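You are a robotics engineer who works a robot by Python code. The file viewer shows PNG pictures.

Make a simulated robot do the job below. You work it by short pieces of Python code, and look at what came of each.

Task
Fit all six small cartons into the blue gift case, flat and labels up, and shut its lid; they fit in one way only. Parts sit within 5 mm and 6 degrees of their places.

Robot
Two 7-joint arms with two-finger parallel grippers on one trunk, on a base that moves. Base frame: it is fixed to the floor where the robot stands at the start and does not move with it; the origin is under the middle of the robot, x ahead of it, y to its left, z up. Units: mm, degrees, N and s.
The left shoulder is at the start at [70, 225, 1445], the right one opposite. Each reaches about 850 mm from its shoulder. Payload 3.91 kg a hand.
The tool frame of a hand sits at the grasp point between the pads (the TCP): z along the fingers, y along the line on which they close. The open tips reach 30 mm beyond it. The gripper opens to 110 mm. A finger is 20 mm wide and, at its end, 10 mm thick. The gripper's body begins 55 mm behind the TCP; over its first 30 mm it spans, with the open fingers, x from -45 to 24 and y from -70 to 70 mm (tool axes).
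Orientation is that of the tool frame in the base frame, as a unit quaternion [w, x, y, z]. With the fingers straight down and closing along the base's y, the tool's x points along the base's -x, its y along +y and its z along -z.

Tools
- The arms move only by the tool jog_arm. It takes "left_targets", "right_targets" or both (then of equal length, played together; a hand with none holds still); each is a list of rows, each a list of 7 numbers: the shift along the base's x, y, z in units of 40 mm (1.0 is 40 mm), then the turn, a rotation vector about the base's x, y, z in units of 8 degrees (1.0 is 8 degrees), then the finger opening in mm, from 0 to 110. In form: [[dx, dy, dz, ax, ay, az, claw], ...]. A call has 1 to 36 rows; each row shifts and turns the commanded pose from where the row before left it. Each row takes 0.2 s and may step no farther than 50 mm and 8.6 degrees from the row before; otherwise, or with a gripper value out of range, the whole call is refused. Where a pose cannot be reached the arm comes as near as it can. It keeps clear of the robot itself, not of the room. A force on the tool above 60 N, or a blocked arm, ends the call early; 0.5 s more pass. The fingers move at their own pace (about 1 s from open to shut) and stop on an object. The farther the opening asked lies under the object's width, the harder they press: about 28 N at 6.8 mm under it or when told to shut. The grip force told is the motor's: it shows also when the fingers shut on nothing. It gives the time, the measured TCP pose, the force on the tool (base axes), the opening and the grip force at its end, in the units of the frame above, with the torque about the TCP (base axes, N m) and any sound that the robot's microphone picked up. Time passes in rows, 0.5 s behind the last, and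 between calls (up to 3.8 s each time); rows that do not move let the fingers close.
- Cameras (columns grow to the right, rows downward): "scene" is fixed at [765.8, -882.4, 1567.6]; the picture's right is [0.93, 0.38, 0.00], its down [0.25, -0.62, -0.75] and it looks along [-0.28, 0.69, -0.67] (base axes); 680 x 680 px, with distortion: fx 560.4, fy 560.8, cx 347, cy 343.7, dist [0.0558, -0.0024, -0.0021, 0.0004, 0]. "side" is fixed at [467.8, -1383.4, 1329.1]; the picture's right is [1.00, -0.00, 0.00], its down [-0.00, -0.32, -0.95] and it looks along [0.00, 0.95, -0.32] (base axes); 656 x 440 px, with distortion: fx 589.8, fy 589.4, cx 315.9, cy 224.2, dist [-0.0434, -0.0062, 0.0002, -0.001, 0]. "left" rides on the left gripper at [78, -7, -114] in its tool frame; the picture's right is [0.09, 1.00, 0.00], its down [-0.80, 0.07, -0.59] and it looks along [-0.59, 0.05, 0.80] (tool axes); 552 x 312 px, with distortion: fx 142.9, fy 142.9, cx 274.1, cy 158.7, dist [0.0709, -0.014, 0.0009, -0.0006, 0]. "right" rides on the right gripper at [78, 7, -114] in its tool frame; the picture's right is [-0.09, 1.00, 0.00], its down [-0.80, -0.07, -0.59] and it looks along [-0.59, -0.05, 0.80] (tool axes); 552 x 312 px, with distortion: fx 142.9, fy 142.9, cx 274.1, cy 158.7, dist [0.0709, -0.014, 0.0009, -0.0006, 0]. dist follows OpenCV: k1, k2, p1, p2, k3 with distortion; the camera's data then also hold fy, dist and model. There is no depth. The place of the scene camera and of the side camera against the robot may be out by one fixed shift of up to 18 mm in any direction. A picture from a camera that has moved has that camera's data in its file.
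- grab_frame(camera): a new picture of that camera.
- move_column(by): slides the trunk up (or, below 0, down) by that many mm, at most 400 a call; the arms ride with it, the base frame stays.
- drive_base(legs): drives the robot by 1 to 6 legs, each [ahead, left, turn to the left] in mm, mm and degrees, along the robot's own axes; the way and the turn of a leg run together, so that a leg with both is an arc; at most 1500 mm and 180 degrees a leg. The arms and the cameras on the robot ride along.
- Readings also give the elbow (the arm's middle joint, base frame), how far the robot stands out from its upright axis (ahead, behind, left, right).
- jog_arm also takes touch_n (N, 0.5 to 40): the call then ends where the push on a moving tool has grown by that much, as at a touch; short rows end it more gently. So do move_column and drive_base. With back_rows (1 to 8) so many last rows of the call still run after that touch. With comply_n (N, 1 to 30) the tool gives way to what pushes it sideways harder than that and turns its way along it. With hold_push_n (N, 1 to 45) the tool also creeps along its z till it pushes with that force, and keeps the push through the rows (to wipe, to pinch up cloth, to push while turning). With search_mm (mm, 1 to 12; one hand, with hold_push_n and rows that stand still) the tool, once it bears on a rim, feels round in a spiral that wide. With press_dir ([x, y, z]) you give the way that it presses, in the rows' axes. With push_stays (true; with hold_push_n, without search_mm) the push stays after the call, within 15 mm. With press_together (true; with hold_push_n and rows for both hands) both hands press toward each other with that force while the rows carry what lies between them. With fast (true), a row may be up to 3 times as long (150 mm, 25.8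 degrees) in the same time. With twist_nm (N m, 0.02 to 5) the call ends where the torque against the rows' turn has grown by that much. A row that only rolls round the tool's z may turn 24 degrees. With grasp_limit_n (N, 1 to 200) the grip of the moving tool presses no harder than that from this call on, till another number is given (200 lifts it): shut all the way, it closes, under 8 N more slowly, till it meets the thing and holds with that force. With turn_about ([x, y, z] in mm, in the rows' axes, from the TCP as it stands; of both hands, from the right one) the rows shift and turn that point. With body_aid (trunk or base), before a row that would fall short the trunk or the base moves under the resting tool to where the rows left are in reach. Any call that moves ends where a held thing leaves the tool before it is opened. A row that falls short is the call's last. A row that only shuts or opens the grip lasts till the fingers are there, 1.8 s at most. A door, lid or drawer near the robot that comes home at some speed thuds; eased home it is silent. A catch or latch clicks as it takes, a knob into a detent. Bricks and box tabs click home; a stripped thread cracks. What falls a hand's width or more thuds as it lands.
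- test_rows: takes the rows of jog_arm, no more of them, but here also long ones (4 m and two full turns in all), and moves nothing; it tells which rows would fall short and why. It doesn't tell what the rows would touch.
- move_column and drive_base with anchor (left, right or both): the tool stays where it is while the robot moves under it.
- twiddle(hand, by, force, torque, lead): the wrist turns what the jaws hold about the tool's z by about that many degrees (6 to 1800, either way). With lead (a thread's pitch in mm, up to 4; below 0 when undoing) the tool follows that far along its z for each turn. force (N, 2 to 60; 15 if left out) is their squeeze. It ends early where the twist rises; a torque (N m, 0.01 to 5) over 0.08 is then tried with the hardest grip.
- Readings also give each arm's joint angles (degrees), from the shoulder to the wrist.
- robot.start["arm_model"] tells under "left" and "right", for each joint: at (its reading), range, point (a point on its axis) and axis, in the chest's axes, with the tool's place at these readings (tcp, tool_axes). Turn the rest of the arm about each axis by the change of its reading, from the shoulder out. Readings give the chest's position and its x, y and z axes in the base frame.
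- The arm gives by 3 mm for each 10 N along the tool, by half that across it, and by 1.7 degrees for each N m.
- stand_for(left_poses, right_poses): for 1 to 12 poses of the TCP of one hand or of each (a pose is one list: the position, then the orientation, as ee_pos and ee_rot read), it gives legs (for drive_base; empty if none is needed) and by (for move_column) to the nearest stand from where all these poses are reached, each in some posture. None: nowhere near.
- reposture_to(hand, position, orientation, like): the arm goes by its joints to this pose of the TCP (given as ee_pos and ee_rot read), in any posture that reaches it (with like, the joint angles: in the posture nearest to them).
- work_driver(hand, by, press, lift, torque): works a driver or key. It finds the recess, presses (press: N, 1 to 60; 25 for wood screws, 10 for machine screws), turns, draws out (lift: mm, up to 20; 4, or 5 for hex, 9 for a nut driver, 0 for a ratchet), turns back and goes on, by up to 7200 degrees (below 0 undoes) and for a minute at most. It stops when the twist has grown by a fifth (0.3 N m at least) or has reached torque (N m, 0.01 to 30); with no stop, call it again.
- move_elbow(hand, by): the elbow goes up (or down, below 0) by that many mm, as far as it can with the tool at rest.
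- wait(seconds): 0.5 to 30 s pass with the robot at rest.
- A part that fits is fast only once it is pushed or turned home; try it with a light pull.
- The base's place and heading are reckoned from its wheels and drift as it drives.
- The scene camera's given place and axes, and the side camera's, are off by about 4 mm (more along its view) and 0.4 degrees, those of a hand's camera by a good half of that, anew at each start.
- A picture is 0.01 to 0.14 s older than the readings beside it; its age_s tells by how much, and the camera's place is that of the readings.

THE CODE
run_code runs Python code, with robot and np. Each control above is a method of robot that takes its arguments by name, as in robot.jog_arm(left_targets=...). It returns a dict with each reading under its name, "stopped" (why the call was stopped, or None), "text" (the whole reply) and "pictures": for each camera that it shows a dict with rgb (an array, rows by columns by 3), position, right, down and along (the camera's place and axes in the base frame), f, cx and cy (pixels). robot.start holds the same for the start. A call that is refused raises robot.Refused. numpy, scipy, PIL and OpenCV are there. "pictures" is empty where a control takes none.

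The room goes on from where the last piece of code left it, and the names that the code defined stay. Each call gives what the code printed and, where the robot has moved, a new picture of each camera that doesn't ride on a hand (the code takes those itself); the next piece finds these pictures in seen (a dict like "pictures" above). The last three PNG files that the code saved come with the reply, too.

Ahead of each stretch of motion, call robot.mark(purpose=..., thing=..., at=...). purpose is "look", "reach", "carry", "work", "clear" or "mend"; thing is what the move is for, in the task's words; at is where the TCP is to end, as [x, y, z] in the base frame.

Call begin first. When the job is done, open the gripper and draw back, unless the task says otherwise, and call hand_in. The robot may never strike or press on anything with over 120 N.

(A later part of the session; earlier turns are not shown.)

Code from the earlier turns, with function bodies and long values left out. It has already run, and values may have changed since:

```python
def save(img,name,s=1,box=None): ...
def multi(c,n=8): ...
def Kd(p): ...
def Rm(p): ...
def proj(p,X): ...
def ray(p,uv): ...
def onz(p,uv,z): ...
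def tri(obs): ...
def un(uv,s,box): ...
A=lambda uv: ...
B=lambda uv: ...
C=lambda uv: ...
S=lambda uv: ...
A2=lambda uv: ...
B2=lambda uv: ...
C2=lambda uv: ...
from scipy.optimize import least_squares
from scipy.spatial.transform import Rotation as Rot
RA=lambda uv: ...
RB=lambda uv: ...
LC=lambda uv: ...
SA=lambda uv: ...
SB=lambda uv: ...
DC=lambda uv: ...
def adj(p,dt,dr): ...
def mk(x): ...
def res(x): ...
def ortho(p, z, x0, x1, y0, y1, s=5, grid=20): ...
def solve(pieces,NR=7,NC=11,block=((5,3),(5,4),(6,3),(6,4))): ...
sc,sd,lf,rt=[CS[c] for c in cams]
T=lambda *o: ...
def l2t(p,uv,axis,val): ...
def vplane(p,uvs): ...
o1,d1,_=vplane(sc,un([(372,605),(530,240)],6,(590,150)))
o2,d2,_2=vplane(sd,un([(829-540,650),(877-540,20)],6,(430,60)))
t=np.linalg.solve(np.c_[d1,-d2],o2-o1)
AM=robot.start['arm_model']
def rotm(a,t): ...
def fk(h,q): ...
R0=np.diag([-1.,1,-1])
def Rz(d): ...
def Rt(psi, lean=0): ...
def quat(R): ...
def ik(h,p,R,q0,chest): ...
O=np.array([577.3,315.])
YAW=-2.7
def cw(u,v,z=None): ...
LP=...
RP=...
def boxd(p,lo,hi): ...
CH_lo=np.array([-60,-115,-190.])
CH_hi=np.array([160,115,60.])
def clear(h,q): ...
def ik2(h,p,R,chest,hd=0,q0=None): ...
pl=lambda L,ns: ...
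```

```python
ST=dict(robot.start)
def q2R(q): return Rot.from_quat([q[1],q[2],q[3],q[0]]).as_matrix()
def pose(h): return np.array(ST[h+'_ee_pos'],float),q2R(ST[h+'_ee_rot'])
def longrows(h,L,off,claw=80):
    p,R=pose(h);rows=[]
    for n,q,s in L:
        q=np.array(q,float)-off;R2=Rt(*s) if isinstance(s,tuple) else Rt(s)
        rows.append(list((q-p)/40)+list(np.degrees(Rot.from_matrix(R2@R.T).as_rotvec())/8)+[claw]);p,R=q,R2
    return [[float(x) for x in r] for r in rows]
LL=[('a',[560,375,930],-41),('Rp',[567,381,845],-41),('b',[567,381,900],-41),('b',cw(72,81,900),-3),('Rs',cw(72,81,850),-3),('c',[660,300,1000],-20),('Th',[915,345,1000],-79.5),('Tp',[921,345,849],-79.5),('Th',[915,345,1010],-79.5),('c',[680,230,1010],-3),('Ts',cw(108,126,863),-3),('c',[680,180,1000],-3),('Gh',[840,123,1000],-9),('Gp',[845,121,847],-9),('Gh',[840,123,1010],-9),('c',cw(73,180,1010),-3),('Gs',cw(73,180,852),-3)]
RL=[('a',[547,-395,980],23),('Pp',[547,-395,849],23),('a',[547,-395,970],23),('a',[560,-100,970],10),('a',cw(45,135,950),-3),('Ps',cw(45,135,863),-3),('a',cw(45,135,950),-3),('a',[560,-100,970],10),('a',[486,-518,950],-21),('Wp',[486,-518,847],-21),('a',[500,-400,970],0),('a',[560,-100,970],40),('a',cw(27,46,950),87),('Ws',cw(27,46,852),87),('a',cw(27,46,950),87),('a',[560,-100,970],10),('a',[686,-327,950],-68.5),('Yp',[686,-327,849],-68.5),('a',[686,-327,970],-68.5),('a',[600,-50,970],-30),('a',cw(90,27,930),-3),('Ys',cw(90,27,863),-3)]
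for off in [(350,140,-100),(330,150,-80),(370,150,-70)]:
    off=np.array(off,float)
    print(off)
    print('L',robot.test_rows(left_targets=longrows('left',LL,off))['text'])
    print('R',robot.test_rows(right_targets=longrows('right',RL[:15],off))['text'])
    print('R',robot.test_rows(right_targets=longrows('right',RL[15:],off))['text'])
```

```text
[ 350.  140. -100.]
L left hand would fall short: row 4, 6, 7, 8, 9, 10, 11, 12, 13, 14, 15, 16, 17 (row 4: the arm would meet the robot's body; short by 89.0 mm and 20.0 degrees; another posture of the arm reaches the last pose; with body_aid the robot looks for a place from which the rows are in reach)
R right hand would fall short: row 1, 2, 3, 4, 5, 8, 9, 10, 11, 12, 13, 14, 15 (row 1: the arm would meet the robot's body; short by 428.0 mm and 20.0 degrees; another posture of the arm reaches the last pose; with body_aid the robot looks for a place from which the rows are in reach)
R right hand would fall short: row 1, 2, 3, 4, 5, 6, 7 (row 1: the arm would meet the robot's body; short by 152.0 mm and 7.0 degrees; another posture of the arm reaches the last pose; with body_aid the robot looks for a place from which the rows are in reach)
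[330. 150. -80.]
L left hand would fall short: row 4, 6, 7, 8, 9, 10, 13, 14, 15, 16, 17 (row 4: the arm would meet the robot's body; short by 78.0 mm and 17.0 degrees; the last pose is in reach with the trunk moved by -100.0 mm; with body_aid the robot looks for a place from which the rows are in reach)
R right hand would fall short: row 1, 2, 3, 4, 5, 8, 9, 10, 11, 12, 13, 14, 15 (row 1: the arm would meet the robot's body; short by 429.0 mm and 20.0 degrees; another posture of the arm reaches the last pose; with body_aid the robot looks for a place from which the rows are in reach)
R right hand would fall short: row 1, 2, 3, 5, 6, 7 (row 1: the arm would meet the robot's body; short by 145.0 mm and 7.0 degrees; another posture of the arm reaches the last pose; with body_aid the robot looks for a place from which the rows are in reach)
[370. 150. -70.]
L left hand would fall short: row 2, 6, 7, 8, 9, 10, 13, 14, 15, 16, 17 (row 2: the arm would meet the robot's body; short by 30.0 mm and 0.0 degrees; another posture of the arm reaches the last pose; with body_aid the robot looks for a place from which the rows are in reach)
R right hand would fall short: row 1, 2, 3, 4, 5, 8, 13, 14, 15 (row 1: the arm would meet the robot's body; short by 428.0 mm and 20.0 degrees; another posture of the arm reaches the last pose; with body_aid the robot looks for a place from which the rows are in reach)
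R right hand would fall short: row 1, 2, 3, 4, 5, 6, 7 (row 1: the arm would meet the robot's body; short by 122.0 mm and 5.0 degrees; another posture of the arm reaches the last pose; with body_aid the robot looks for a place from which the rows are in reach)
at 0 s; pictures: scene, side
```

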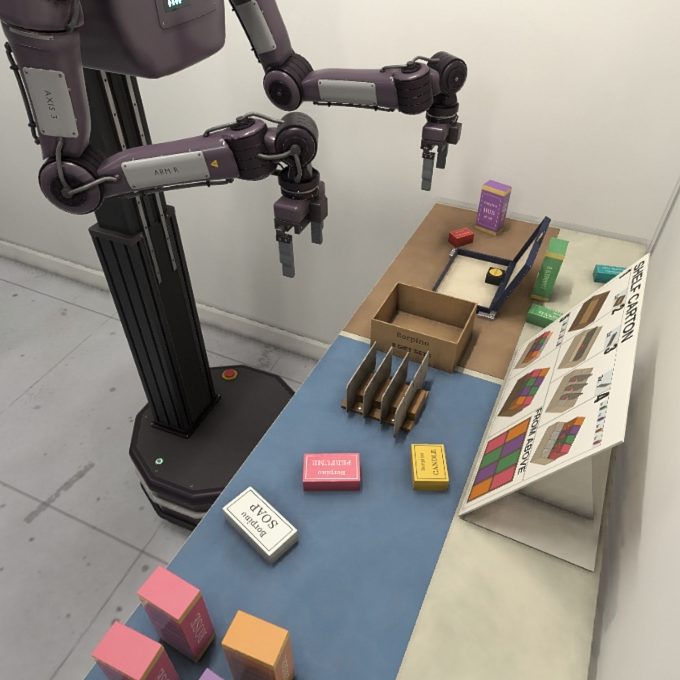

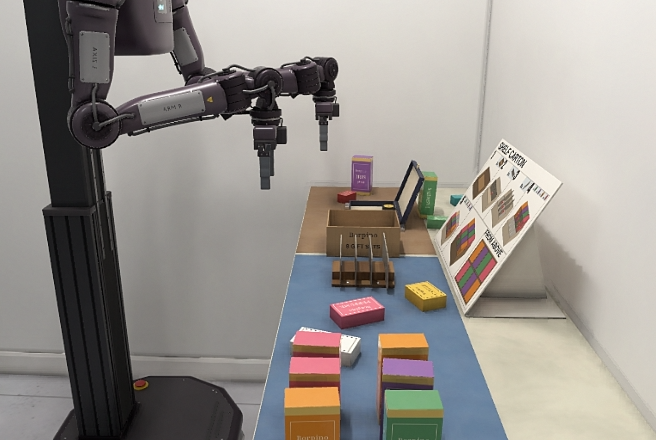

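```python
def tst(h,L,off=(0,0,0),other=None):
    rows=longrows(h,L,np.array(off,float))
    kw={h+'_targets':rows}
    if other is not None:
        oh='left' if h=='right' else 'right'
        kw[oh+'_targets']=longrows(oh,[other]*len(rows),np.zeros(3))
    return robot.test_rows(**kw)['text']
for p,s in [([364,-200,1015],0),([364,-300,1015],0),([364,-500,1015],0),([300,-535,1050],0),([197,-535,1080],0),([300,-93,1015],0),([364,-93,1100],0),([250,-225,1015],0),([364,-93,950],0),([400,50,1015],0),([330,130,980],0)]:
    print(p,tst('right',[('a',p,s)]))
print(robot.test_rows(right_targets=[[0,-1,0,0,0,0,110]]*10))
```

```text
[364, -200, 1015] right hand would fall short: row 1 (row 1: the arm would meet the robot's body; short by 35.0 mm and 0.0 degrees; another posture of the arm reaches the last pose; with body_aid the robot looks for a place from which the rows are in reach)
[364, -300, 1015] right hand would fall short: row 1 (row 1: the arm would meet the robot's body; short by 145.0 mm and 0.0 degrees; another posture of the arm reaches the last pose; with body_aid the robot looks for a place from which the rows are in reach)
[364, -500, 1015] right hand would fall short: row 1 (row 1: the arm would meet the robot's body; short by 339.0 mm and 0.0 degrees; another posture of the arm reaches the last pose; with body_aid the robot looks for a place from which the rows are in reach)
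[300, -535, 1050] right hand would fall short: row 1 (row 1: the arm would meet the robot's body; short by 384.0 mm and 0.0 degrees; another posture of the arm reaches the last pose; with body_aid the robot looks for a place from which the rows are in reach)
[197, -535, 1080] right hand would fall short: row 1 (row 1: the arm would meet the robot's body; short by 417.0 mm and 0.0 degrees; another posture of the arm reaches the last pose; with body_aid the robot looks for a place from which the rows are in reach)
[300, -93, 1015] every row is in reach
[364, -93, 1100] right hand would fall short: row 1 (row 1: the arm would meet the robot's body; short by 32.0 mm and 0.0 degrees; another posture of the arm reaches the last pose; with body_aid the robot looks for a place from which the rows are in reach)
[250, -225, 1015] every row is in reach
[364, -93, 950] every row is in reach
[400, 50, 1015] every row is in reach
[330, 130, 980] right hand would fall short: row 1 (row 1: the arm would meet the robot's body; short by 14.0 mm and 0.0 degrees; another posture of the arm reaches the last pose; with body_aid the robot looks for a place from which the rows are in reach)
{'stopped': None, 'text': "right hand would fall short: row 2, 3, 4, 5, 6, 7, 8, 9, 10 (row 2: the arm would meet the robot's body; short by 10.0 mm and 0.0 degrees; another posture of the arm reaches the last pose; with body_aid the robot looks for a place from which the rows are in reach)", 'right hand would fall short': "row 2, 3, 4, 5, 6, 7, 8, 9, 10 (row 2: the arm would meet the robot's body; short by 10.0 mm and 0.0 degrees; another posture of the arm reaches the last pose; with body_aid the robot looks for a place from which the rows are in reach)", 'pictures': {}}
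at 0 s; pictures: scene, side
```

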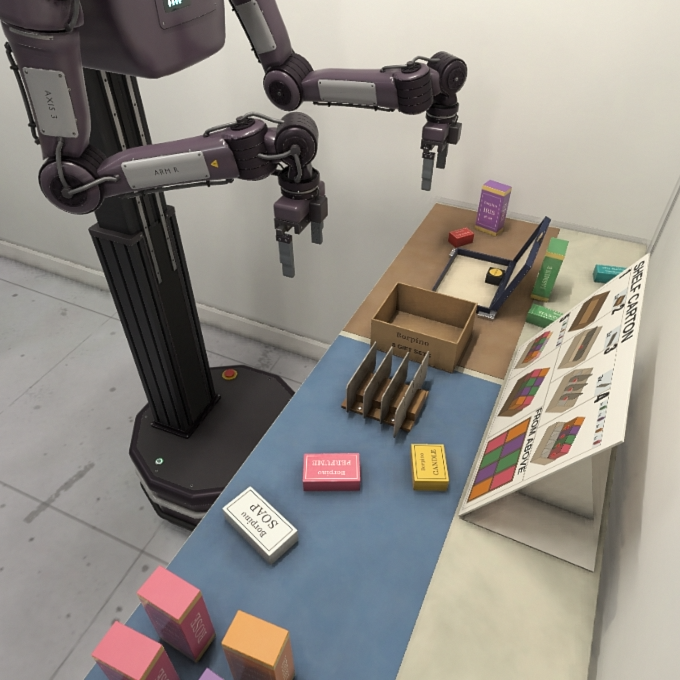

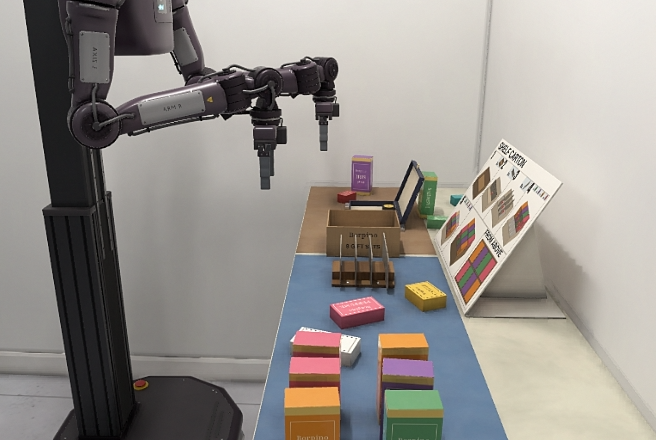

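```python
CH0=np.array(robot.start['chest position']);CA0=np.array(robot.start['chest axes']).T
def jac(h,q):
    p,R,P_,Ax=fk(h,q); J=np.zeros((6,7))
    for i in range(7): J[:3,i]=np.cross(Ax[i],p-P_[i])/1000; J[3:,i]=Ax[i]
    return p,R,J
def step_ik(h,q,pt,Rtg,lam=0.02,w=1.0,it=30):
    lo,hi=np.array(AM[h]['range']).T
    for k in range(it):
        p,R,J=jac(h,q); e=np.r_[(pt-p)/1000,w*Rot.from_matrix(Rtg@R.T).as_rotvec()]; J[3:]*=w
        if np.linalg.norm(e)<2e-4: break
        dq=J.T@np.linalg.solve(J@J.T+lam**2*np.eye(6),e); q=np.clip(q+np.degrees(dq),lo,hi)
    return q,np.linalg.norm(e[:3])*1000
def sim(h,q,L,ch,step=15):
    p,R,_,_=fk(h,q); out=[]
    for n,t,s in L:
        t=np.array(t,float)-ch; R2=Rt(*s) if isinstance(s,tuple) else (s if isinstance(s,np.ndarray) else Rt(s))
        rv=Rot.from_matrix(R2@R.T).as_rotvec(); N=int(max(np.linalg.norm(t-p)/step,np.degrees(np.linalg.norm(rv))/4,1))+1
        qs=[]
        for k in range(1,N+1):
            q,e=step_ik(h,q,p+(t-p)*k/N,Rot.from_rotvec(rv*k/N).as_matrix()@R); qs.append(q)
        out.append((n,np.array(qs),e)); p,R=t,R2
    return out
import re
def short(txt):
    m=re.search(r'row (\d+): (.*?); short by ([\d.]+) mm',txt)
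    return (int(m.group(1)),m.group(2),float(m.group(3))) if m else None
for h in ['right','left']:
  q0=np.array(AM[h]['at']); p0,_=pose(h); ch=p0-fk(h,q0)[0]; sg=1 if h=='left' else -1
  for t in [[364,200,1015],[364,400,1015],[197,535,1080],[364,93,1200],[330,-130,980],[450,-200,1000],[600,100,1100],[200,100,950],[500,0,1100],[250,250,900],[300,100,1000],[200,400,1000]]:
    t=np.array(t,float)*[1,sg,1]
    s=short(tst(h,[('a',t,0)]))
    tt=t if s is None else t-(t-p0)/np.linalg.norm(t-p0)*s[2]
    o=sim(h,q0,[('a',tt,0)],ch); q=o[0][1][-1]
    print(h,t,s,q.round(0),fk(h,q)[2][3].round(0),'minJ2',o[0][1][:,1].min().round(1))
```

```text
right [ 364. -200. 1015.] (1, "the arm would meet the robot's body", 35.0) [ -15.    4.  -12.  117.    2. -102.   11.] [  10. -240. -295.] minJ2 3.5
right [ 364. -400. 1015.] (1, "the arm would meet the robot's body", 240.0) [ -14.    4.  -13.  117.    2. -103.   12.] [  11. -241. -295.] minJ2 3.8
right [ 197. -535. 1080.] (1, "the arm would meet the robot's body", 417.0) [ -17.    6.  -16.  121.    2. -103.   15.] [  -3. -250. -291.] minJ2 5.6
right [ 364.  -93. 1200.] (1, "the arm would meet the robot's body", 127.0) [  -7.    4.  -25.  120.    3. -113.   23.] [  51. -239. -300.] minJ2 4.2
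right [330. 130. 980.] (1, "the arm would meet the robot's body", 14.0) [  6.  -7. -54.  87.   7. -97.  47.] [ 110. -172. -292.] minJ2 -7.3
right [ 450.  200. 1000.] (1, "the arm would meet the robot's body", 146.0) [  10.   -7.  -41.   88.    5. -100.   37.] [ 132. -174. -288.] minJ2 -7.5
right [ 600. -100. 1100.] (1, "the arm would meet the robot's body", 145.0) [   8.   -2.  -19.  100.    2. -108.   17.] [ 127. -208. -294.] minJ2 -2.2
right [ 200. -100.  950.] None [-31.  27. -39. 123.   7. -84.  39.] [ -59. -350. -243.] minJ2 6.5
right [ 500.   -0. 1100.] (1, "the arm would meet the robot's body", 45.0) [  14.   -6.  -27.   95.    3. -111.   25.] [ 157. -183. -283.] minJ2 -6.4
right [ 250. -250.  900.] None [-37.  -4.   7. 114.  -6. -77.  -2.] [ -99. -209. -251.] minJ2 -3.6
right [ 300. -100. 1000.] None [-20.  12. -28. 121.   4. -98.  27.] [ -18. -278. -284.] minJ2 6.4
right [ 200. -400. 1000.] (1, "the arm would meet the robot's body", 228.0) [-28.   4.  -6. 126.   2. -98.   5.] [ -55. -243. -275.] minJ2 3.8
left [ 364.  200. 1015.] (1, "the arm would meet the robot's body", 177.0) [  14.   11.   -4.   86.   51. -105.  -48.] [ 157.  278. -281.] minJ2 10.5
left [ 364.  400. 1015.] None [  -8.   13.   11.  106.   54. -108.  -62.] [  44.  295. -291.] minJ2 11.3
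left [ 197.  535. 1080.] (1, "the arm would meet the robot's body", 370.0) [  13.   11.   -4.   86.   51. -105.  -48.] [ 155.  279. -281.] minJ2 10.7
left [ 364.   93. 1200.] (1, "the arm would meet the robot's body", 321.0) [  14.   11.   -4.   86.   51. -105.  -48.] [ 157.  278. -281.] minJ2 10.5
left [ 330. -130.  980.] (1, "the arm would meet the robot's body", 480.0) [  14.   11.   -4.   86.   51. -105.  -48.] [ 157.  278. -281.] minJ2 10.5
left [ 450. -200. 1000.] (1, "the arm would meet the robot's body", 522.0) [  14.   11.   -4.   86.   51. -105.  -48.] [ 157.  278. -281.] minJ2 10.5
left [ 600.  100. 1100.] (1, "the arm would meet the robot's body", 258.0) [  14.   11.   -4.   86.   51. -105.  -48.] [ 157.  278. -281.] minJ2 10.5
left [200. 100. 950.] (1, "the arm would meet the robot's body", 372.0) [  14.   11.   -5.   86.   51. -105.  -48.] [ 156.  278. -281.] minJ2 10.6
left [ 500.    0. 1100.] (1, "the arm would meet the robot's body", 331.0) [  14.   11.   -4.   86.   51. -105.  -48.] [ 157.  278. -281.] minJ2 10.5
left [250. 250. 900.] (1, "the arm would meet the robot's body", 40.0) [-25.  -9.   1. 110.  56. -81. -60.] [ -39.  180. -278.] minJ2 -8.5
left [ 300.  100. 1000.] (1, "the arm would meet the robot's body", 294.0) [  14.   11.   -4.   86.   51. -105.  -48.] [ 157.  278. -281.] minJ2 10.5
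left [ 200.  400. 1000.] (1, "the arm would meet the robot's body", 293.0) [  12.   11.   -4.   89.   51. -105.  -49.] [ 145.  282. -284.] minJ2 10.9
at 0 s; pictures: scene, side
```

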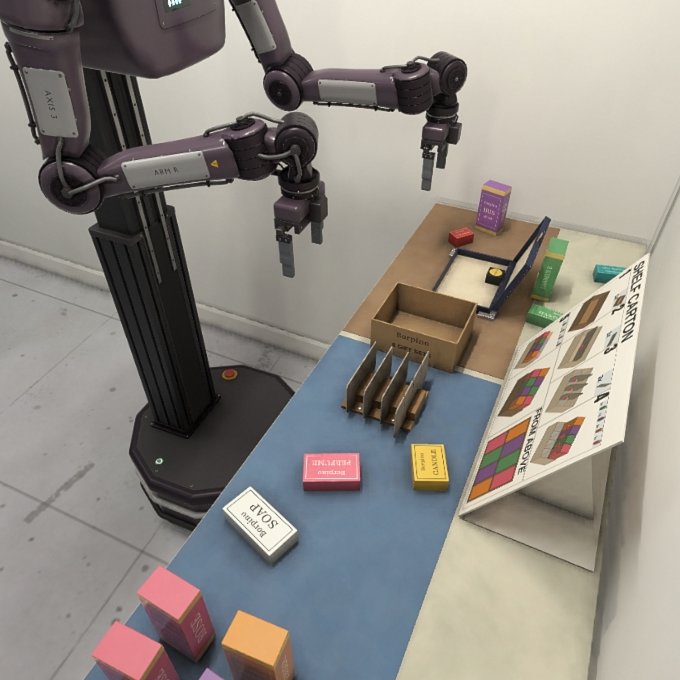

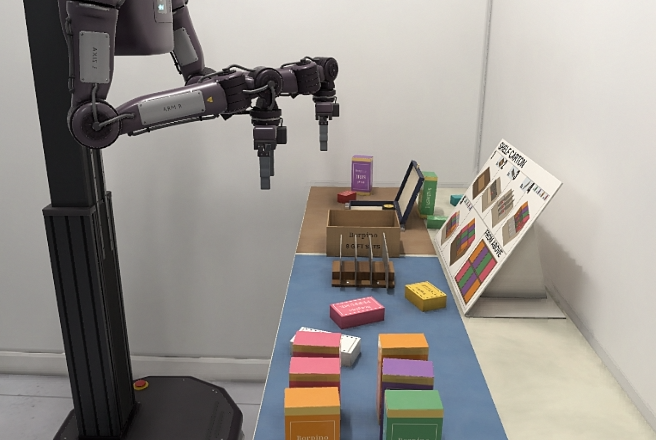

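```python
def segd(p,a,b):
    t=np.clip((p-a)@(b-a)/((b-a)@(b-a)),0,1); return np.linalg.norm(p-a-t*(b-a))
def camd(h,q):
    p,R,P_,Ax=fk(h,q); c=p+R@np.array([78,-7 if h=='left' else 7,-114.])
    return segd(c,P_[3],P_[4]),segd(c,P_[4]-30*Ax[4],P_[4]+30*Ax[4])
for h,q in [('right',[-15,4,-12,117,2,-102,11]),('right',[-17,6,-16,121,2,-103,15]),('right',[-7,4,-25,120,3,-113,23]),('right',[8,-2,-19,100,2,-108,17]),('right',[14,-6,-27,95,3,-111,25]),('right',[-28,4,-6,126,2,-98,5]),('right',AM['right']['at']),('left',AM['left']['at']),('left',[-8,13,11,106,54,-108,-62]),('left',[12,11,-4,89,51,-105,-49])]:
    print(h,q,np.round(camd(h,np.array(q,float)),1))
rng=np.random.default_rng(0); D=[]
for k in range(70):
    h='left' if k%2 else 'right'; sg=1 if h=='left' else -1
    q0=np.array(AM[h]['at']); p0,_=pose(h); ch=p0-fk(h,q0)[0]
    mid=p0+[0,0,-70]
    t=np.array([rng.uniform(150,560),sg*rng.uniform(-150,450),rng.uniform(850,1100)]); s=rng.uniform(-80,80)
    r=short(tst(h,[('m',mid,0),('a',t,s)]))
    fr=1 if r is None else 1-r[2]/np.linalg.norm(t-mid)
    o=sim(h,q0,[('m',mid,0),('a',mid+(t-mid)*fr,s*fr)],ch); qs=o[1][1]; q=qs[-1]
    D.append((h,r,q,camd(h,q),min(camd(h,x)[0] for x in qs),qs[:,1].min(),o[1][2]))
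for d in sorted(D,key=lambda d:(d[1] is None,d[3][0])): print(d[0][0],None if d[1] is None else (d[1][0],d[1][1][:28],d[1][2]),d[2].round(0),np.round(d[3]),round(d[4]),round(d[5]),round(d[6]),fk(d[0],d[2])[2][3].round(0))
```

```text
right [-15, 4, -12, 117, 2, -102, 11] [63.5 38.7]
right [-17, 6, -16, 121, 2, -103, 15] [64.4 40.9]
right [-7, 4, -25, 120, 3, -113, 23] [58.  43.2]
right [8, -2, -19, 100, 2, -108, 17] [59.1 39.6]
right [14, -6, -27, 95, 3, -111, 25] [62.1 45.4]
right [-28, 4, -6, 126, 2, -98, 5] [66.7 39. ]
right [-9.5, 5.2, -25.0, 113.69, 2.72, -102.81, 22.84] [69.8 47.5]
left [13.73, 10.49, -4.28, 86.14, 50.99, -104.48, -48.35] [70.9 61.1]
left [-8, 13, 11, 106, 54, -108, -62] [78.1 72.6]
left [12, 11, -4, 89, 51, -105, -49] [70.7 61.5]
r (2, 'the arm would meet the robot', 31.0) [   7.    1.   -5.  105.    5. -112.   17.] [55. 39.] 55 1 0 [ 122. -232. -295.]
r (2, 'the arm would meet the robot', 51.0) [ -17.    9.  -26.  126.    1. -107.   20.] [63. 42.] 63 6 0 [  -5. -263. -290.]
r (2, 'the arm would meet the robot', 128.0) [  -3.   -0.  -17.  103.   -6. -100.    7.] [65. 38.] 65 0 0 [  70. -220. -300.]
r (2, 'the arm would meet the robot', 118.0) [ -9.   3. -22. 107.  -6. -98.   8.] [67. 40.] 67 3 0 [  38. -232. -299.]
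r (2, 'the arm would meet the robot', 181.0) [-28.   3.  -9. 124. -11. -96.  -7.] [68. 39.] 68 3 0 [ -56. -241. -274.]
r (2, 'the arm would meet the robot', 40.0) [ -2.  -1. -11.  98. -13. -96.  -6.] [68. 39.] 68 -1 0 [  74. -217. -300.]
r (2, 'the arm would meet the robot', 165.0) [-30.  -8.  14. 127.  -3. -96. -12.] [68. 40.] 68 -8 0 [ -67. -187. -266.]
r (2, 'the arm would meet the robot', 283.0) [-13.   2.  -9. 110.  -5. -96.   5.] [69. 41.] 69 2 0 [  17. -231. -296.]
r (2, 'the arm would meet the robot', 23.0) [   9.   -8.  -46.  100.    3. -112.   34.] [69. 53.] 69 -8 0 [ 125. -170. -289.]
l (2, 'the arm would meet the robot', 12.0) [   3.   13.  -15.  101.   50. -107.  -51.] [69. 62.] 69 2 0 [ 100.  285. -292.]
r (2, 'the arm would meet the robot', 124.0) [  8.  -6. -30.  87.  -6. -97.  13.] [70. 44.] 70 -6 0 [ 127. -185. -291.]
l (2, 'the arm would meet the robot', 267.0) [  -5.   11.   -3.  102.   57. -103.  -49.] [71. 62.] 71 2 0 [  63.  281. -295.]
l (2, 'the arm would meet the robot', 277.0) [  -1.   11.  -21.  102.   54. -103.  -47.] [72. 61.] 72 2 0 [  81.  275. -295.]
r (2, 'the arm would meet the robot', 82.0) [-43. -10.  11. 137.  12. -93.   5.] [73. 44.] 73 -10 0 [-120. -180. -232.]
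l (2, 'the arm would meet the robot', 303.0) [   3.    8.   -1.   92.   60. -100.  -45.] [73. 61.] 73 2 0 [ 101.  268. -295.]
l (2, 'the arm would meet the robot', 187.0) [  9.   5. -17.  88.  57. -99. -43.] [73. 60.] 73 1 0 [ 133.  246. -292.]
l (2, 'the arm would meet the robot', 174.0) [ -1.   6.  -0.  93.  67. -97. -39.] [73. 58.] 73 2 0 [  83.  256. -298.]
r (2, 'the arm would meet the robot', 203.0) [-30.  -9.  12. 128. -13. -97. -27.] [73. 47.] 69 -9 0 [ -67. -184. -266.]
l (2, 'the arm would meet the robot', 145.0) [  7.   7.  -3.  87.  62. -98. -42.] [73. 59.] 73 2 0 [ 121.  258. -293.]
l (2, 'the arm would meet the robot', 408.0) [  1.   7. -15.  95.  62. -98. -41.] [73. 59.] 73 1 0 [  90.  254. -298.]
l (2, 'the arm would meet the robot', 362.0) [  7.   4. -13.  86.  64. -96. -37.] [73. 57.] 73 1 0 [ 124.  240. -294.]
l (2, 'the arm would meet the robot', 362.0) [  7.   6. -11.  88.  61. -98. -41.] [73. 59.] 73 1 0 [ 123.  249. -294.]
l (2, 'the arm would meet the robot', 86.0) [ 15.   4.  -6.  78.  64. -96. -37.] [73. 56.] 73 1 0 [ 162.  242. -284.]
l (2, 'the arm would meet the robot', 33.0) [ 16.   8.   4.  77.  59. -98. -41.] [74. 59.] 74 2 0 [ 167.  269. -279.]
l (2, 'the arm would meet the robot', 307.0) [  9.   5. -10.  85.  62. -97. -40.] [74. 58.] 74 1 0 [ 134.  244. -292.]
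l (2, 'the arm would meet the robot', 417.0) [  8.   4. -14.  86.  62. -97. -39.] [74. 58.] 74 1 0 [ 130.  240. -293.]
l (2, 'the arm would meet the robot', 212.0) [ 15.   4.  -7.  79.  60. -97. -40.] [74. 58.] 74 2 0 [ 162.  245. -284.]
r (2, 'the arm would meet the robot', 13.0) [ 12.  -8. -32.  76. -20. -90.  -8.] [76. 46.] 74 -8 0 [ 145. -175. -285.]
l (2, 'the arm would meet the robot', 157.0) [ 21.  -7. -35.  74.  47. -99. -46.] [78. 62.] 78 -7 0 [ 189.  174. -269.]
r (2, 'the arm would meet the robot', 95.0) [  10.   -8.  -40.   87.    6. -100.   34.] [81. 60.] 81 -8 0 [ 135. -173. -288.]
r (2, 'the arm would meet the robot', 25.0) [-45.  -9.   8. 131.   7. -85.   8.] [85. 56.] 82 -9 0 [-131. -181. -222.]
l (2, 'the arm would meet the robot', 132.0) [  25.   -9.  -33.   73.   39. -101.  -54.] [85. 69.] 83 -9 0 [ 206.  168. -260.]
r (2, 'the arm would meet the robot', 106.0) [-40.  -9.  10. 123.   0. -82.   5.] [87. 58.] 82 -9 0 [-111. -184. -239.]
l (2, 'the arm would meet the robot', 90.0) [  27.   -9.  -33.   72.   36. -102.  -57.] [87. 72.] 84 -9 0 [ 213.  165. -255.]
l (2, 'the arm would meet the robot', 144.0) [ 14.  -9. -10.  72.  70. -84. -29.] [88. 63.] 86 -9 0 [ 159.  175. -281.]
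r (2, 'the arm would meet the robot', 68.0) [-40. -10.   8. 136. -23. -96. -47.] [88. 66.] 69 -10 0 [-111. -178. -238.]
l (2, 'the arm would meet the robot', 199.0) [ 16.  -8.  -6.  69.  58. -82. -40.] [95. 73.] 93 -8 0 [ 165.  178. -280.]
l (2, 'the arm would meet the robot', 214.0) [ 16.  -8. -21.  70.  46. -87. -52.] [99. 79.] 96 -8 0 [ 165.  174. -279.]
l (2, 'the arm would meet the robot', 56.0) [ -8. -19. -28.  80.  68. -68. -28.] [109.  83.] 91 -19 0 [  43.  117. -280.]
l (2, 'the arm would meet the robot', 210.0) [ 16.  -9. -12.  66.  40. -81. -58.] [111.  91.] 97 -9 0 [ 166.  172. -278.]
l (2, 'the arm would meet the robot', 33.0) [ -7. -10.  22.  90.  33. -78. -74.] [126. 109.] 98 -10 0 [  46.  177. -296.]
l (2, 'the arm would meet the robot', 11.0) [ -51.  -17.   11.  138.   28.  -84. -121.] [154. 142.] 96 -17 0 [-144.  138. -197.]
l None [  20.    0.  -39.   89.   42. -109.  -48.] [66. 58.] 66 0 0 [ 183.  214. -276.]
r None [ -8.  -7.  39. 107.  -6. -97. -21.] [71. 44.] 70 -8 0 [  42. -202. -298.]
r None [  -5.    7.   22.  111.   24. -111.   35.] [71. 55.] 71 2 0 [  57. -269. -297.]
l None [   2.   17.   19.  104.   35. -115.  -59.] [74. 67.] 73 3 6 [  97.  317. -284.]
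r None [-22.   4. -15. 116. -31. -95. -30.] [77. 52.] 72 4 0 [ -27. -240. -286.]
l None [ -11.   12.   16.  120.   34. -115.  -68.] [84. 74.] 80 3 6 [  28.  293. -290.]
r None [ 11.  -1.  -7.  76.   2. -87.  17.] [85. 58.] 81 -1 0 [ 142. -216. -291.]
r None [-16.  -4.  14.  99.  -2. -83.   6.] [87. 57.] 82 -4 0 [   5. -212. -294.]
r None [-35.   5.  -4. 123. -31. -87. -32.] [87. 61.] 75 5 0 [ -89. -249. -256.]
l None [  -7.   16.  -19.  121.   36. -113.  -70.] [88. 77.] 87 2 0 [  52.  303. -289.]
r None [ 11.   1.  -4.  84.  19. -95.  39.] [90. 69.] 82 1 0 [ 143. -230. -290.]
r None [-13.  -1.  20.  92. -19. -80. -14.] [90. 61.] 82 -1 0 [  18. -228. -297.]
r None [ 15.   0.  -4.  73. -37. -88. -38.] [91. 66.] 74 -1 0 [ 165. -226. -284.]
r None [  -1.    4.  -35.  103.   15. -101.   46.] [91. 72.] 83 4 0 [  79. -235. -300.]
r None [-14.  24. -56. 124.   5. -96.  46.] [95. 75.] 82 6 0 [   7. -330. -275.]
l None [  -5.   12.  -13.  122.   24. -115.  -76.] [96. 82.] 90 2 7 [  61.  283. -294.]
r None [-16.  -7.  17. 102.  20. -85.  33.] [97. 74.] 83 -7 0 [   2. -195. -292.]
l None [ 10.  -5. -10.  76.  49. -86. -52.] [100.  81.] 96 -5 0 [ 140.  193. -289.]
l None [ 26.   2.   5.  64.  40. -90. -58.] [101.  82.] 97 1 0 [ 216.  238. -260.]
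l None [ -7.  -7.  -9.  91.  60. -81. -47.] [101.  81.] 95 -7 0 [  50.  184. -297.]
r None [-51.   4.   7. 123. -23. -71. -12.] [102.  73.] 82 4 0 [-155. -247. -203.]
r None [-31.   4.  10. 110. -41. -77. -38.] [102.  77.] 79 3 0 [ -69. -249. -268.]
r None [-14.   4.  32.  88. -42. -74. -42.] [108.  84.] 80 -1 0 [  11. -256. -294.]
l None [ -9. -10.  26.  98.  52. -84. -60.] [108.  90.] 96 -10 0 [  40.  181. -296.]
r None [-15.  17. -38. 118.  31. -97.  72.] [117. 101.] 83 5 0 [   4. -302. -284.]
l None [-42. -23.  22. 114.   3. -67. -51.] [120.  99.] 97 -23 1 [-105.  114. -221.]
r None [   2.    9.  -62.  110.   27. -105.   84.] [121. 105.] 84 6 0 [  89. -257. -298.]
r None [  3. -13. -28.  68.  36. -74.  71.] [134. 119.] 85 -13 0 [ 102. -151. -289.]
at 0 s; pictures: scene, side
```

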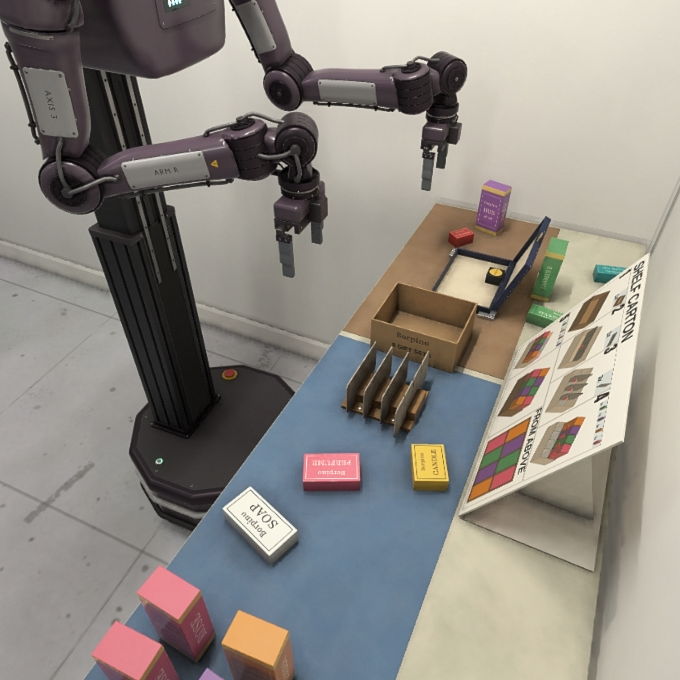

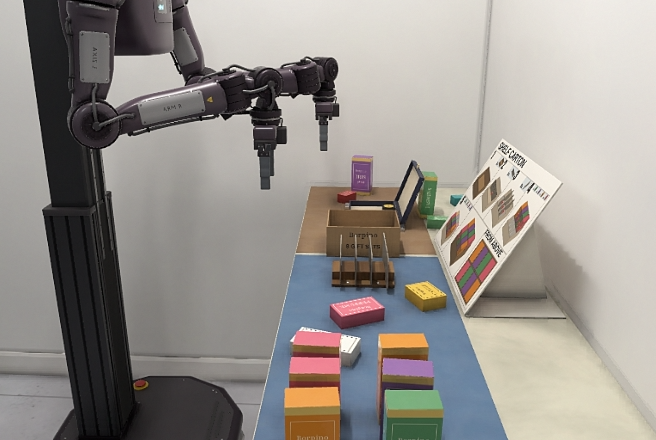

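```python
def LLf():
    return [('0',[494,320,930],-20),('a',[560,375,900],-41),('Rp',[567,381,845],-41),('b',[567,381,890],-41),('b',cw(72,81,890),-3),('Rs',cw(72,81,850),-3),('c',[650,260,920],-10),('c',[700,360,990],-50),('Th',[900,365,960],-79.5),('Tp',[921,345,849],-79.5),('Th',[900,365,960],-79.5),('c',[800,370,1000],-70),('c',[680,330,980],-40),('c',cw(100,126,900),-3),('Ts',cw(108,126,863),-3),('c',cw(90,126,920),-3),('park',[600,380,980],-45)]
def RLf(s=-1):
    f=180*s
    return [('0',[700,20,990],60*s),('0',[720,60,1010],120*s),('Gh',[835,123,1000],-9+f),('Gp',[835,123,847],-9+f),('Gh',[835,123,1020],-9+f),('c',cw(63,180,1010),-3+f),('Gs',cw(63,180,852),-3+f),('c',cw(63,180,950),-3+f),
    ('a',[547,-395,950],23+f),('Pp',[547,-395,849],23+f),('a',[547,-395,960],23+f),('a',cw(45,135,950),-3+f),('Ps',cw(45,135,863),-3+f),('a',cw(45,135,950),-3+f),('a',[486,-518,950],-21+f),('Wp',[486,-518,847],-21+f),('a',[500,-400,960],-21+f),('a',cw(27,46,950),-93 if s<0 else 87),('Ws',cw(27,46,852),-93 if s<0 else 87),('a',cw(27,46,950),-93 if s<0 else 87),('a',[686,-327,950],-68.5 if s<0 else 111.5),('Yp',[686,-327,849],-68.5 if s<0 else 111.5),('a',[686,-327,960],-68.5 if s<0 else 111.5),('a',cw(80,27,940),-3),('Ys',cw(90,27,863),-3)]
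def rep(h,L,off,q0=None,verbose=True):
    q0=np.array(AM[h]['at']) if q0 is None else q0
    p0,_=pose(h); ch=np.array(robot.start[h+'_ee_pos'])-fk(h,np.array(AM[h]['at']))[0]+off
    o=sim(h,q0,L,ch,step=25)
    for (n,qs,e),l in zip(o,L):
        if verbose: print('   ',n,np.round(l[1]),qs[-1].round(0),'cam',round(min(camd(h,x)[0] for x in qs)),'J2',round(qs[:,1].min()),'e',round(e))
    return o
for off in [(370,170,-40)]:
    off=np.array(off,float)
    rep('left',LLf(),off); print(tst('left',LLf(),off))
    for s in (-1,1):
        rep('right',RLf(s),off); print(tst('right',RLf(s)[:17],off))
```

```text
0 [494 320 930] [-49.  23. -41. 132.  64. -70. -40.] cam 67 J2 11 e 0
    a [560 375 900] [-51.   3. -11. 127.  25. -75. -57.] cam 110 J2 3 e 0
    Rp [567 381 845] [-46.  -6.  -4. 116.  18. -69. -60.] cam 119 J2 -6 e 0
    b [567 381 890] [-49.  -0.  -8. 124.  23. -75. -59.] cam 118 J2 -3 e 0
    b [645. 231. 890.] [-12.  11. -50. 105.  60. -88. -12.] cam 79 J2 4 e 0
    Rs [645. 231. 850.] [-18.   2. -40.  98.  54. -78. -17.] cam 87 J2 2 e 0
    c [650 260 920] [-11.  18. -50. 113.  59. -94. -17.] cam 71 J2 6 e 0
    c [700 360 990] [ -14.   20.  -26.  124.   45. -106.  -64.] cam 69 J2 19 e 0
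    Th [900 365 960] [ 17.   1. -11.  81.  27. -99. -96.] cam 91 J2 1 e 0
    Tp [921 345 849] [ 23.  -7.  -3.  54.  23. -77. -96.] cam 130 J2 -7 e 0
    Th [900 365 960] [ 17.   1. -11.  81.  29. -99. -97.] cam 127 J2 -6 e 0
    c [ 800  370 1000] [   2.   11.  -18.  108.   36. -110.  -86.] cam 109 J2 3 e 0
    c [680 330 980] [ -13.   24.  -35.  124.   50. -104.  -49.] cam 72 J2 13 e 0
    c [671. 184. 900.] [ -3.   7. -56.  99.  60. -92.  -7.] cam 65 J2 7 e 0
    Ts [679. 184. 863.] [ -8.  -0. -47.  91.  56. -83. -12.] cam 79 J2 0 e 0
    c [661. 185. 920.] [  2.  12. -63. 103.  65. -98.  -4.] cam 66 J2 4 e 0
    park [600 380 980] [-31.  31. -31. 135.  67. -97. -69.] cam 65 J2 15 e 0
left hand would fall short: row 1, 2, 3, 8, 9, 10, 13, 14, 15, 16, 17 (row 1: the arm would meet the robot's body; short by 408.0 mm and 20.0 degrees; another posture of the arm reaches the last pose; with body_aid the robot looks for a place from which the rows are in reach)
    0 [700  20 990] [ -16.   14.  -25.  124.   24. -104.   64.] cam 72 J2 6 e 0
    0 [ 720   60 1010] [  -2.   18.  -39.  120.   39. -111.  124.] cam 107 J2 15 e 0
    Gh [ 835  123 1000] [  23.    4.  -47.   87.   63. -112.  172.] cam 144 J2 4 e 0
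    Gp [835 123 847] [ 12. -17. -18.  62.  50. -74. 162.] cam 159 J2 -17 e 0
    Gh [ 835  123 1020] [  26.    7.  -51.   89.   65. -115.  172.] cam 153 J2 -15 e 6
    c [ 632.  132. 1010.] [  37.   24.  -99.  120.   84. -115.  172.] cam 153 J2 10 e 29
    Gs [632. 132. 852.] [-20.  -5. -41.  95.  67. -73. 155.] cam 153 J2 -5 e 0
    c [632. 132. 950.] [  17.   22.  -84.  111.   84. -109.  172.] cam 158 J2 1 e 1
    a [ 547 -395  950] [ -13.   11.   48.   95.   76. -108.   35.] cam 75 J2 4 e 0
    Pp [ 547 -395  849] [ 14.   1.  76.  79.  62. -75.  20.] cam 76 J2 1 e 0
    a [ 547 -395  960] [ -17.   15.   44.   95.   83. -113.   34.] cam 68 J2 2 e 0
    a [616. 178. 950.] [  22.   15.  -93.  106.   84. -112.  172.] cam 72 J2 5 e 1
    Ps [616. 178. 863.] [-14.  -3. -53.  92.  73. -76. 162.] cam 161 J2 -3 e 0
    a [616. 178. 950.] [  22.   15.  -93.  106.   84. -112.  172.] cam 155 J2 3 e 1
    a [ 486 -518  950] [  2.  25.  70.  68.  70. -97.  59.] cam 102 J2 -3 e 0
    Wp [ 486 -518  847] [ 16.  25.  90.  51.  51. -68.  62.] cam 110 J2 24 e 0
    a [ 500 -400  960] [ -20.   13.   51.   97.   84. -113.   70.] cam 98 J2 13 e 0
    a [602. 268. 950.] [   6.    4.  -76.  100.   39. -101.  130.] cam 101 J2 -6 e 0
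    Ws [602. 268. 852.] [ -4.  -2. -66.  84.  36. -82. 124.] cam 156 J2 -2 e 0
    a [602. 268. 950.] [   7.    3.  -77.  100.   41. -101.  129.] cam 153 J2 0 e 0
    a [ 686 -327  950] [  -5.    3.   39.  100.   30. -100.    0.] cam 63 J2 -2 e 0
    Yp [ 686 -327  849] [  2.  -3.  46.  83.  27. -82.  -4.] cam 68 J2 -3 e 0
    a [ 686 -327  960] [  -5.    4.   38.  102.   31. -102.    0.] cam 61 J2 -2 e 0
    a [656. 284. 940.] [  4.  -3. -62.  93.  16. -97.  49.] cam 61 J2 -3 e 0
    Ys [666. 284. 863.] [  2.  -6. -58.  79.  14. -85.  47.] cam 99 J2 -6 e 0
right hand would fall short: row 4, 5, 6, 7, 8, 12, 13, 14, 15 (row 4: the arm would meet the robot's body; short by 75.0 mm and 0.0 degrees; another posture of the arm reaches the last pose; with body_aid the robot looks for a place from which the rows are in reach)
    0 [700  20 990] [ -21.   -2.   -8.  124.  -19. -104.  -34.] cam 57 J2 -2 e 0
    0 [ 720   60 1010] [ -15.  -10.   -8.  120.  -36. -110.  -80.] cam 71 J2 -10 e 0
    Gh [ 835  123 1000] [  11.  -16.   -6.   90.  -48. -109. -115.] cam 106 J2 -16 e 0
    Gp [835 123 847] [  17.    1.  -26.   65.  -40.  -77. -107.] cam 134 J2 -13 e 0
    Gh [ 835  123 1020] [  11.  -19.   -4.   92.  -51. -113. -114.] cam 129 J2 -19 e 0
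    c [ 632.  132. 1010.] [ -26.  -12.  -20.  124.  -59. -113. -107.] cam 124 J2 -20 e 0
    Gs [632. 132. 852.] [ -4.  17. -43.  98. -54. -78. -79.] cam 124 J2 -9 e 0
    c [632. 132. 950.] [ -22.   -6.  -19.  114.  -69. -103.  -93.] cam 120 J2 -6 e 0
    a [ 547 -395  950] [  36.   16.  118.   81.  -84. -115. -172.] cam 125 J2 -23 e 70
    Pp [ 547 -395  849] [ -33.   31.   42.   77.  -69.  -43. -172.] cam 152 J2 8 e 0
    a [ 547 -395  960] [ -48.   42.   50.   95.  -84.  -31. -147.] cam 179 J2 31 e 0
    a [616. 178. 950.] [  57.   12. -100.  107.  -84.  -36.    9.] cam 131 J2 12 e 0
    Ps [616. 178. 863.] [  50.   12. -106.   94.  -67.  -40.   -8.] cam 137 J2 12 e 0
    a [616. 178. 950.] [  57.   12. -100.  107.  -84.  -36.    9.] cam 137 J2 12 e 0
    a [ 486 -518  950] [  51.  105. -113.   78.  -30.   20.  -87.] cam 134 J2 17 e 0
    Wp [ 486 -518  847] [  44.   83. -134.   60.   -1.   25.  -65.] cam 170 J2 83 e 0
    a [ 500 -400  960] [  57.  115. -113.  104.  -36.    2.  -82.] cam 170 J2 89 e 0
    a [602. 268. 950.] [  57.   -6. -101.   92.  -84.  -33.  103.] cam 136 J2 -6 e 0
    Ws [602. 268. 852.] [  50.   -7. -110.   77.  -66.  -35.   87.] cam 162 J2 -7 e 0
    a [602. 268. 950.] [  57.   -6. -101.   92.  -84.  -33.  103.] cam 161 J2 -6 e 0
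    a [ 686 -327  950] [  69.   89. -107.   98.  -53.   -5.  -15.] cam 153 J2 -1 e 0
    Yp [ 686 -327  849] [  59.   75. -114.   82.  -36.   -2.  -13.] cam 167 J2 75 e 0
    a [ 686 -327  960] [  71.   91. -107.   99.  -55.   -5.  -15.] cam 167 J2 78 e 0
    a [656. 284. 940.] [ 49.  -6. -88.  79. -84. -41. 172.] cam 160 J2 -6 e 14
    Ys [666. 284. 863.] [ 44.  -6. -93.  67. -71. -42. 160.] cam 183 J2 -6 e 0
right hand would fall short: row 1, 2, 3, 4, 5, 6, 7, 8, 9, 12, 13, 14, 15 (row 1: the arm would meet the robot's body; short by 58.0 mm and 52.0 degrees; another posture of the arm reaches the last pose; with body_aid the robot looks for a place from which the rows are in reach)
at 0 s; pictures: scene, side
```

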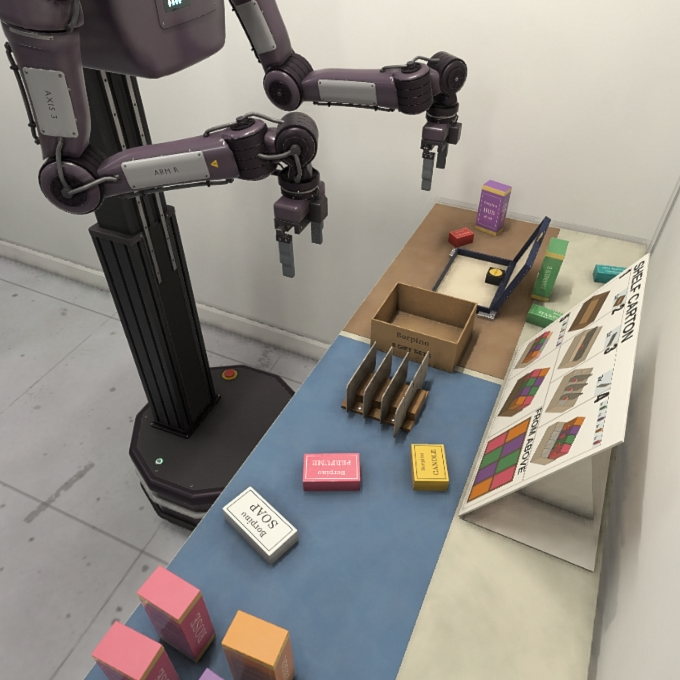

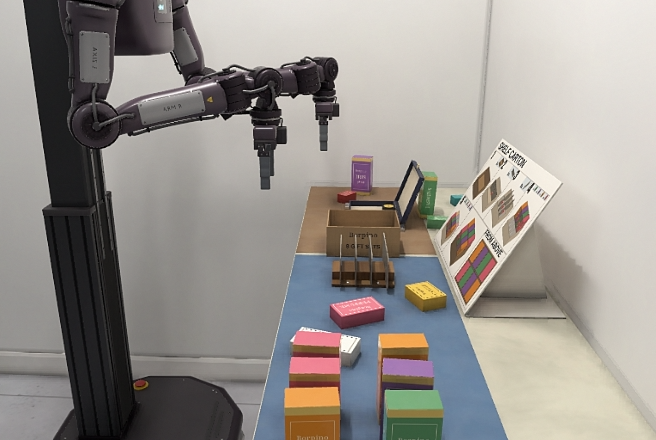

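```python
def ik_j5(h,pc,Rc,j5,q0):
    q=np.array(q0,float);q[4]=j5; idx=[0,1,2,3,5,6]
    for k in range(60):
        p,R,J=jac(h,q); e=np.r_[(pc-p)/1000,Rot.from_matrix(Rc@R.T).as_rotvec()]
        if np.linalg.norm(e)<3e-4: return q,True
        Jr=J[:,idx]; dq=np.degrees(Jr.T@np.linalg.solve(Jr@Jr.T+0.01**2*np.eye(6),e)); m=np.abs(dq).max()
        q[idx]+=dq*min(1,15/m)
    return q,False
def fam(h,p,R,off,show=False):
    ch=np.array(robot.start[h+'_ee_pos'])-fk(h,np.array(AM[h]['at']))[0]+off
    lo,hi=np.array(AM[h]['range']).T; res_={}
    q00,ok=ik_j5(h,p-ch,R,0,[0,5,-10,90,0,-90,0])
    for rngj in (range(0,81,10),range(0,-81,-10)):
        q=q00
        for j5 in rngj:
            q,ok=ik_j5(h,p-ch,R,j5,q); q[6]=(q[6]+180)%360-180
            el=fk(h,q)[2][3]+ch
            c='.'
            if not ok: c='x'
            elif np.minimum(q-lo,hi-q).min()<4 or q[3]<18: c='L'
            elif q[1]<-5: c='b'
            elif camd(h,q)[0]<77: c='c'
            elif el[1]>480: c='w'
            res_[j5]=(c,q.copy(),el)
    if show:
        for j in sorted(res_): print('     ',res_[j][0],res_[j][1].round(0),res_[j][2].round(0))
    return ''.join(res_[j][0] if j!=0 else res_[j][0].upper().replace('.','|') for j in sorted(res_))
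KL=[('Rp',[567,381,845],-41,0),('Rs',cw(72,81,850),-3,0),('Rs+',cw(72,81,900),-3,0),('Tp',[921,345,849],-79.5,0),('Th',[900,365,940],-79.5,0),('Tt',[760,400,930],-79.5,0),('Ts',cw(108,126,863),-3,0),('Ts+',cw(108,126,900),-3,0),('Gp',[835,123,847],171,0),('Gh',[835,123,1010],171,0),('Gp2',[835,123,847],-9,15)]
KR=[('Gp',[835,123,847],171,0),('Gh',[835,123,1010],171,0),('Gs',cw(63,180,852),177,0),('Pp',[547,-395,849],23,0),('Ph',[547,-395,950],23,0),('Pt',[560,-100,950],10,0),('Ps',cw(45,135,863),-3,0),('Ps+',cw(45,135,920),-3,0),('Wp',[486,-518,847],-21,0),('Ws',cw(27,46,852),87,0),('Ws+',cw(27,46,920),87,0),('Yp',[686,-327,849],-68.5,0),('Ys',cw(90,27,863),-3,0),('Ys+',cw(90,27,920),-3,0)]
offs=[(390,60,0),(390,170,0),(340,60,-60),(330,150,-60),(280,170,-60),(300,0,-150),(225,150,-200)]
print(' '*7,*[f'{str(o):17s}' for o in offs])
for h,K in [('left',KL),('right',KR)]:
    for n,p,s,l in K:
        print(h[0],f'{n:5s}',*[fam(h,np.array(p,float),Rt(s,l),np.array(o,float)) for o in offs])
```

```text
(390, 60, 0)      (390, 170, 0)     (340, 60, -60)    (330, 150, -60)   (280, 170, -60)   (300, 0, -150)    (225, 150, -200) 
l Rp    xxxxx.bLLLLLxxxxx xxxxxww.|bbLxxxxx xx.bbbbbBLLLLLLxx xxw.....|.bbbbLxx xw......|....bbbx LLLLLLLbBbbb..... LLLLbbbcCc...wLLL
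l Rs    xxxx....|..bbxxxx xxxwww..|....bxxx x.......|......bx ........|.......b ........|......bb LLbbbbbcCcccccccc LLLLLbbcCcccLLLLL
l Rs+   xx......|.....bxx xww.....|.......x bbb.....|cccccccc bb......|.ccccccc bbb.....|.ccccccc LLLLbbbcCccccLLLL LLLLLLLLLLLLLLLLL
l Tp    xxx.....|...bbxxx xxx.....|.bbbbxxx xx......|....bbxx xx......|.bbbbbxx xxxxxxxxXxxxxxxxx xx......|......xx xxxxxxLL|LLxxxxxx
l Th    x.......|.......x ........|.....bbb ........|........ .cc.....|.......b x.......|...bbbbx ccc.....|........ xLcc....|......Lx
l Tt    ........|........ ........|........ bbbbbb..|........ bbbbbb..|........ bbbb....|........ LLLLLLLLLLLLLLLLL LLLLLLLLLLLLLLLLL
l Ts    xxx.....|....bxxx xx......|....bbxx ........|........ ........|.......b ........|....bbbL LLbbbbccCcccccccL LLLLLbbbBcccLLLLL
l Ts+   x.......|......bx x.......|......bx bb......|cccccccc bb......|.ccccccc bbbb....|.ccccccc LLLLLbbcCcccLLLLL LLLLLLLLLLLLLLLLL
l Gp    xxx.....|LLbbLxxx xxxbbbbbBbLLLLxxx x.......BLLbbbLLx xxbbbbbbBLLLLLLxx xxxxxxbbLLLxxxxxx bbbbbb.LLLL....bb xxxbbbbbBLLLLLxxx
l Gh    Lbbbbbb.|LLL....L LLbbbbbbBbbLLLbbb LLLLLbbbBLLLLLLLL LLLLbbbbBbLLLbbLL bLLLLbbbBbLLLLLLL LLLLLLLLLLLLLLLLL LLLLLLLLLLLLLLLLL
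l Gp2   x...bbbbBbbbbLLLx xxxxxxLLLLLLxxxxx xbbbbbbbBbbbbbLLx xxxxxLbbLLLLxxxxx xxxxxxxxXxxxxxxxx bbbbbbbbBbbcccbbb xxxxxxxxXxxxxxxxx
r Gp    xxxbbbbbBbLLLLxxx xxx.....|bbLLLxxx xxbbbbbbBbLLLLLxx xx....bbBbbLLLLxx xx...bbbBbLLLLLxx xxxLLLLLLLLLLLxxx xbbbbbbbBbbLLLLLx
r Gh    LLbbbbbbBbbbbLLLb Lbbbbbb.|...LLL.L LLLLLLbbBbbbbLLLL LLLLbbbbBbb.LLLLL LbbbbbbbBbbLLLbbL LLLLLLLLLLLLLLLLL LLLLLLLLLLLLLLLLL
r Gs    xx......|....LLxx xxx.....|...Lbxxx x.......|.....LLx ........|...LLL.b ........|..LLL.bb LLbbbbbbBbbbbbbLL LLLLLbbb|...LLLLL
r Pp    xxx.bbbLLLLLLLxxx xx......|.....Lxx xbbbbbbbBbbbbbbbx x.......|.......x x.......|.......x LLLLLLLLBbbbb.... LLLLc...|....LLLL
r Ph    bLLLLLLLLLLLLbbbb ......bbBb....... bLLLLLLLBbbbb.... Lc..bbbb|.......L Lcc.....|.......L LLLLLLLLLLLLLLLLL LLLLLLLLLLLLLLLLL
r Pt    xx......|......xx xx..bbbbLLLLLLLxx bbb.....|.ccccccc LLLLLbbbB........ LLLLLbbbBcc...ccc LLLLLLLLLLLLLLLLL LLLLLLLLLLLLLLLLL
r Ps    xx......|..bbbLxx xx......|.....bxx bbbb....|..bbbbbL ........|........ ........|......bb LLLLLbbbBbbbbbbLL LLLLLLbbBccLLLLLL
r Ps+   ........|.....bbb ........|........ bbbbbb..|....cbbb bbb.....|...ccccc bbbb....|..cccccc LLLLLLLbBbbbbLLLL LLLLLLLLLLLLLLLLL
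r Wp    xx......|......xx xxx.....|.....xxx x.......|.......x x.......|.......x xx......|......xx bbbbbbbbBbbb..... Lccccccc|.......L
r Ws    xxxLLbbbBLLLLLxxx xx......|...bbLxx xxLLbbbbBbLLLLLxx xbb.....|..bbbbbx x.......|bbbbbbLx xLLLLLLLLLLLLLLLx LLLLLbbbBbbbbbLLL
r Ws+   xLbbbbbbBbbbLLLLx ........|.......b LLLLLbbbBbbbLLLLL bbbbbbccCc....bbb bbbbbbbb|....bbbb LLLLLLLLLLLLLLLLL LLLLLLLLLLLLLLLLL
r Yp    xxx....bBbbbbLxxx xx......|..bbbbxx .......bBbbbbbbbb x.......|.......x x.......|.......x Lbbbbbb.|...ccccL LL......CccccccLL
r Ys    xxxLLLLLLLLLLLxxx xx......|bbbbbLxx xxLLLLLLLLLLLLLxx xbbbbbbbBbbbbbLLx xbbbbbbbBbbbbLLLx xxxLLLLLLLLLLLxxx LLLLLLLLLbbbbLLLL
r Ys+   xxLLLLLLLLLLLLLxx xbb.....|...bbbbx xLLLLLLLLLLLLLLLx LbbbbbbbBbbbbbbbb bbbbbbbbBbbbbbbbL xLLLLLLLLLLLLLLLx LLLLLLLLLLLLLLLLL
at 0 s; pictures: none, as the robot has not moved
```

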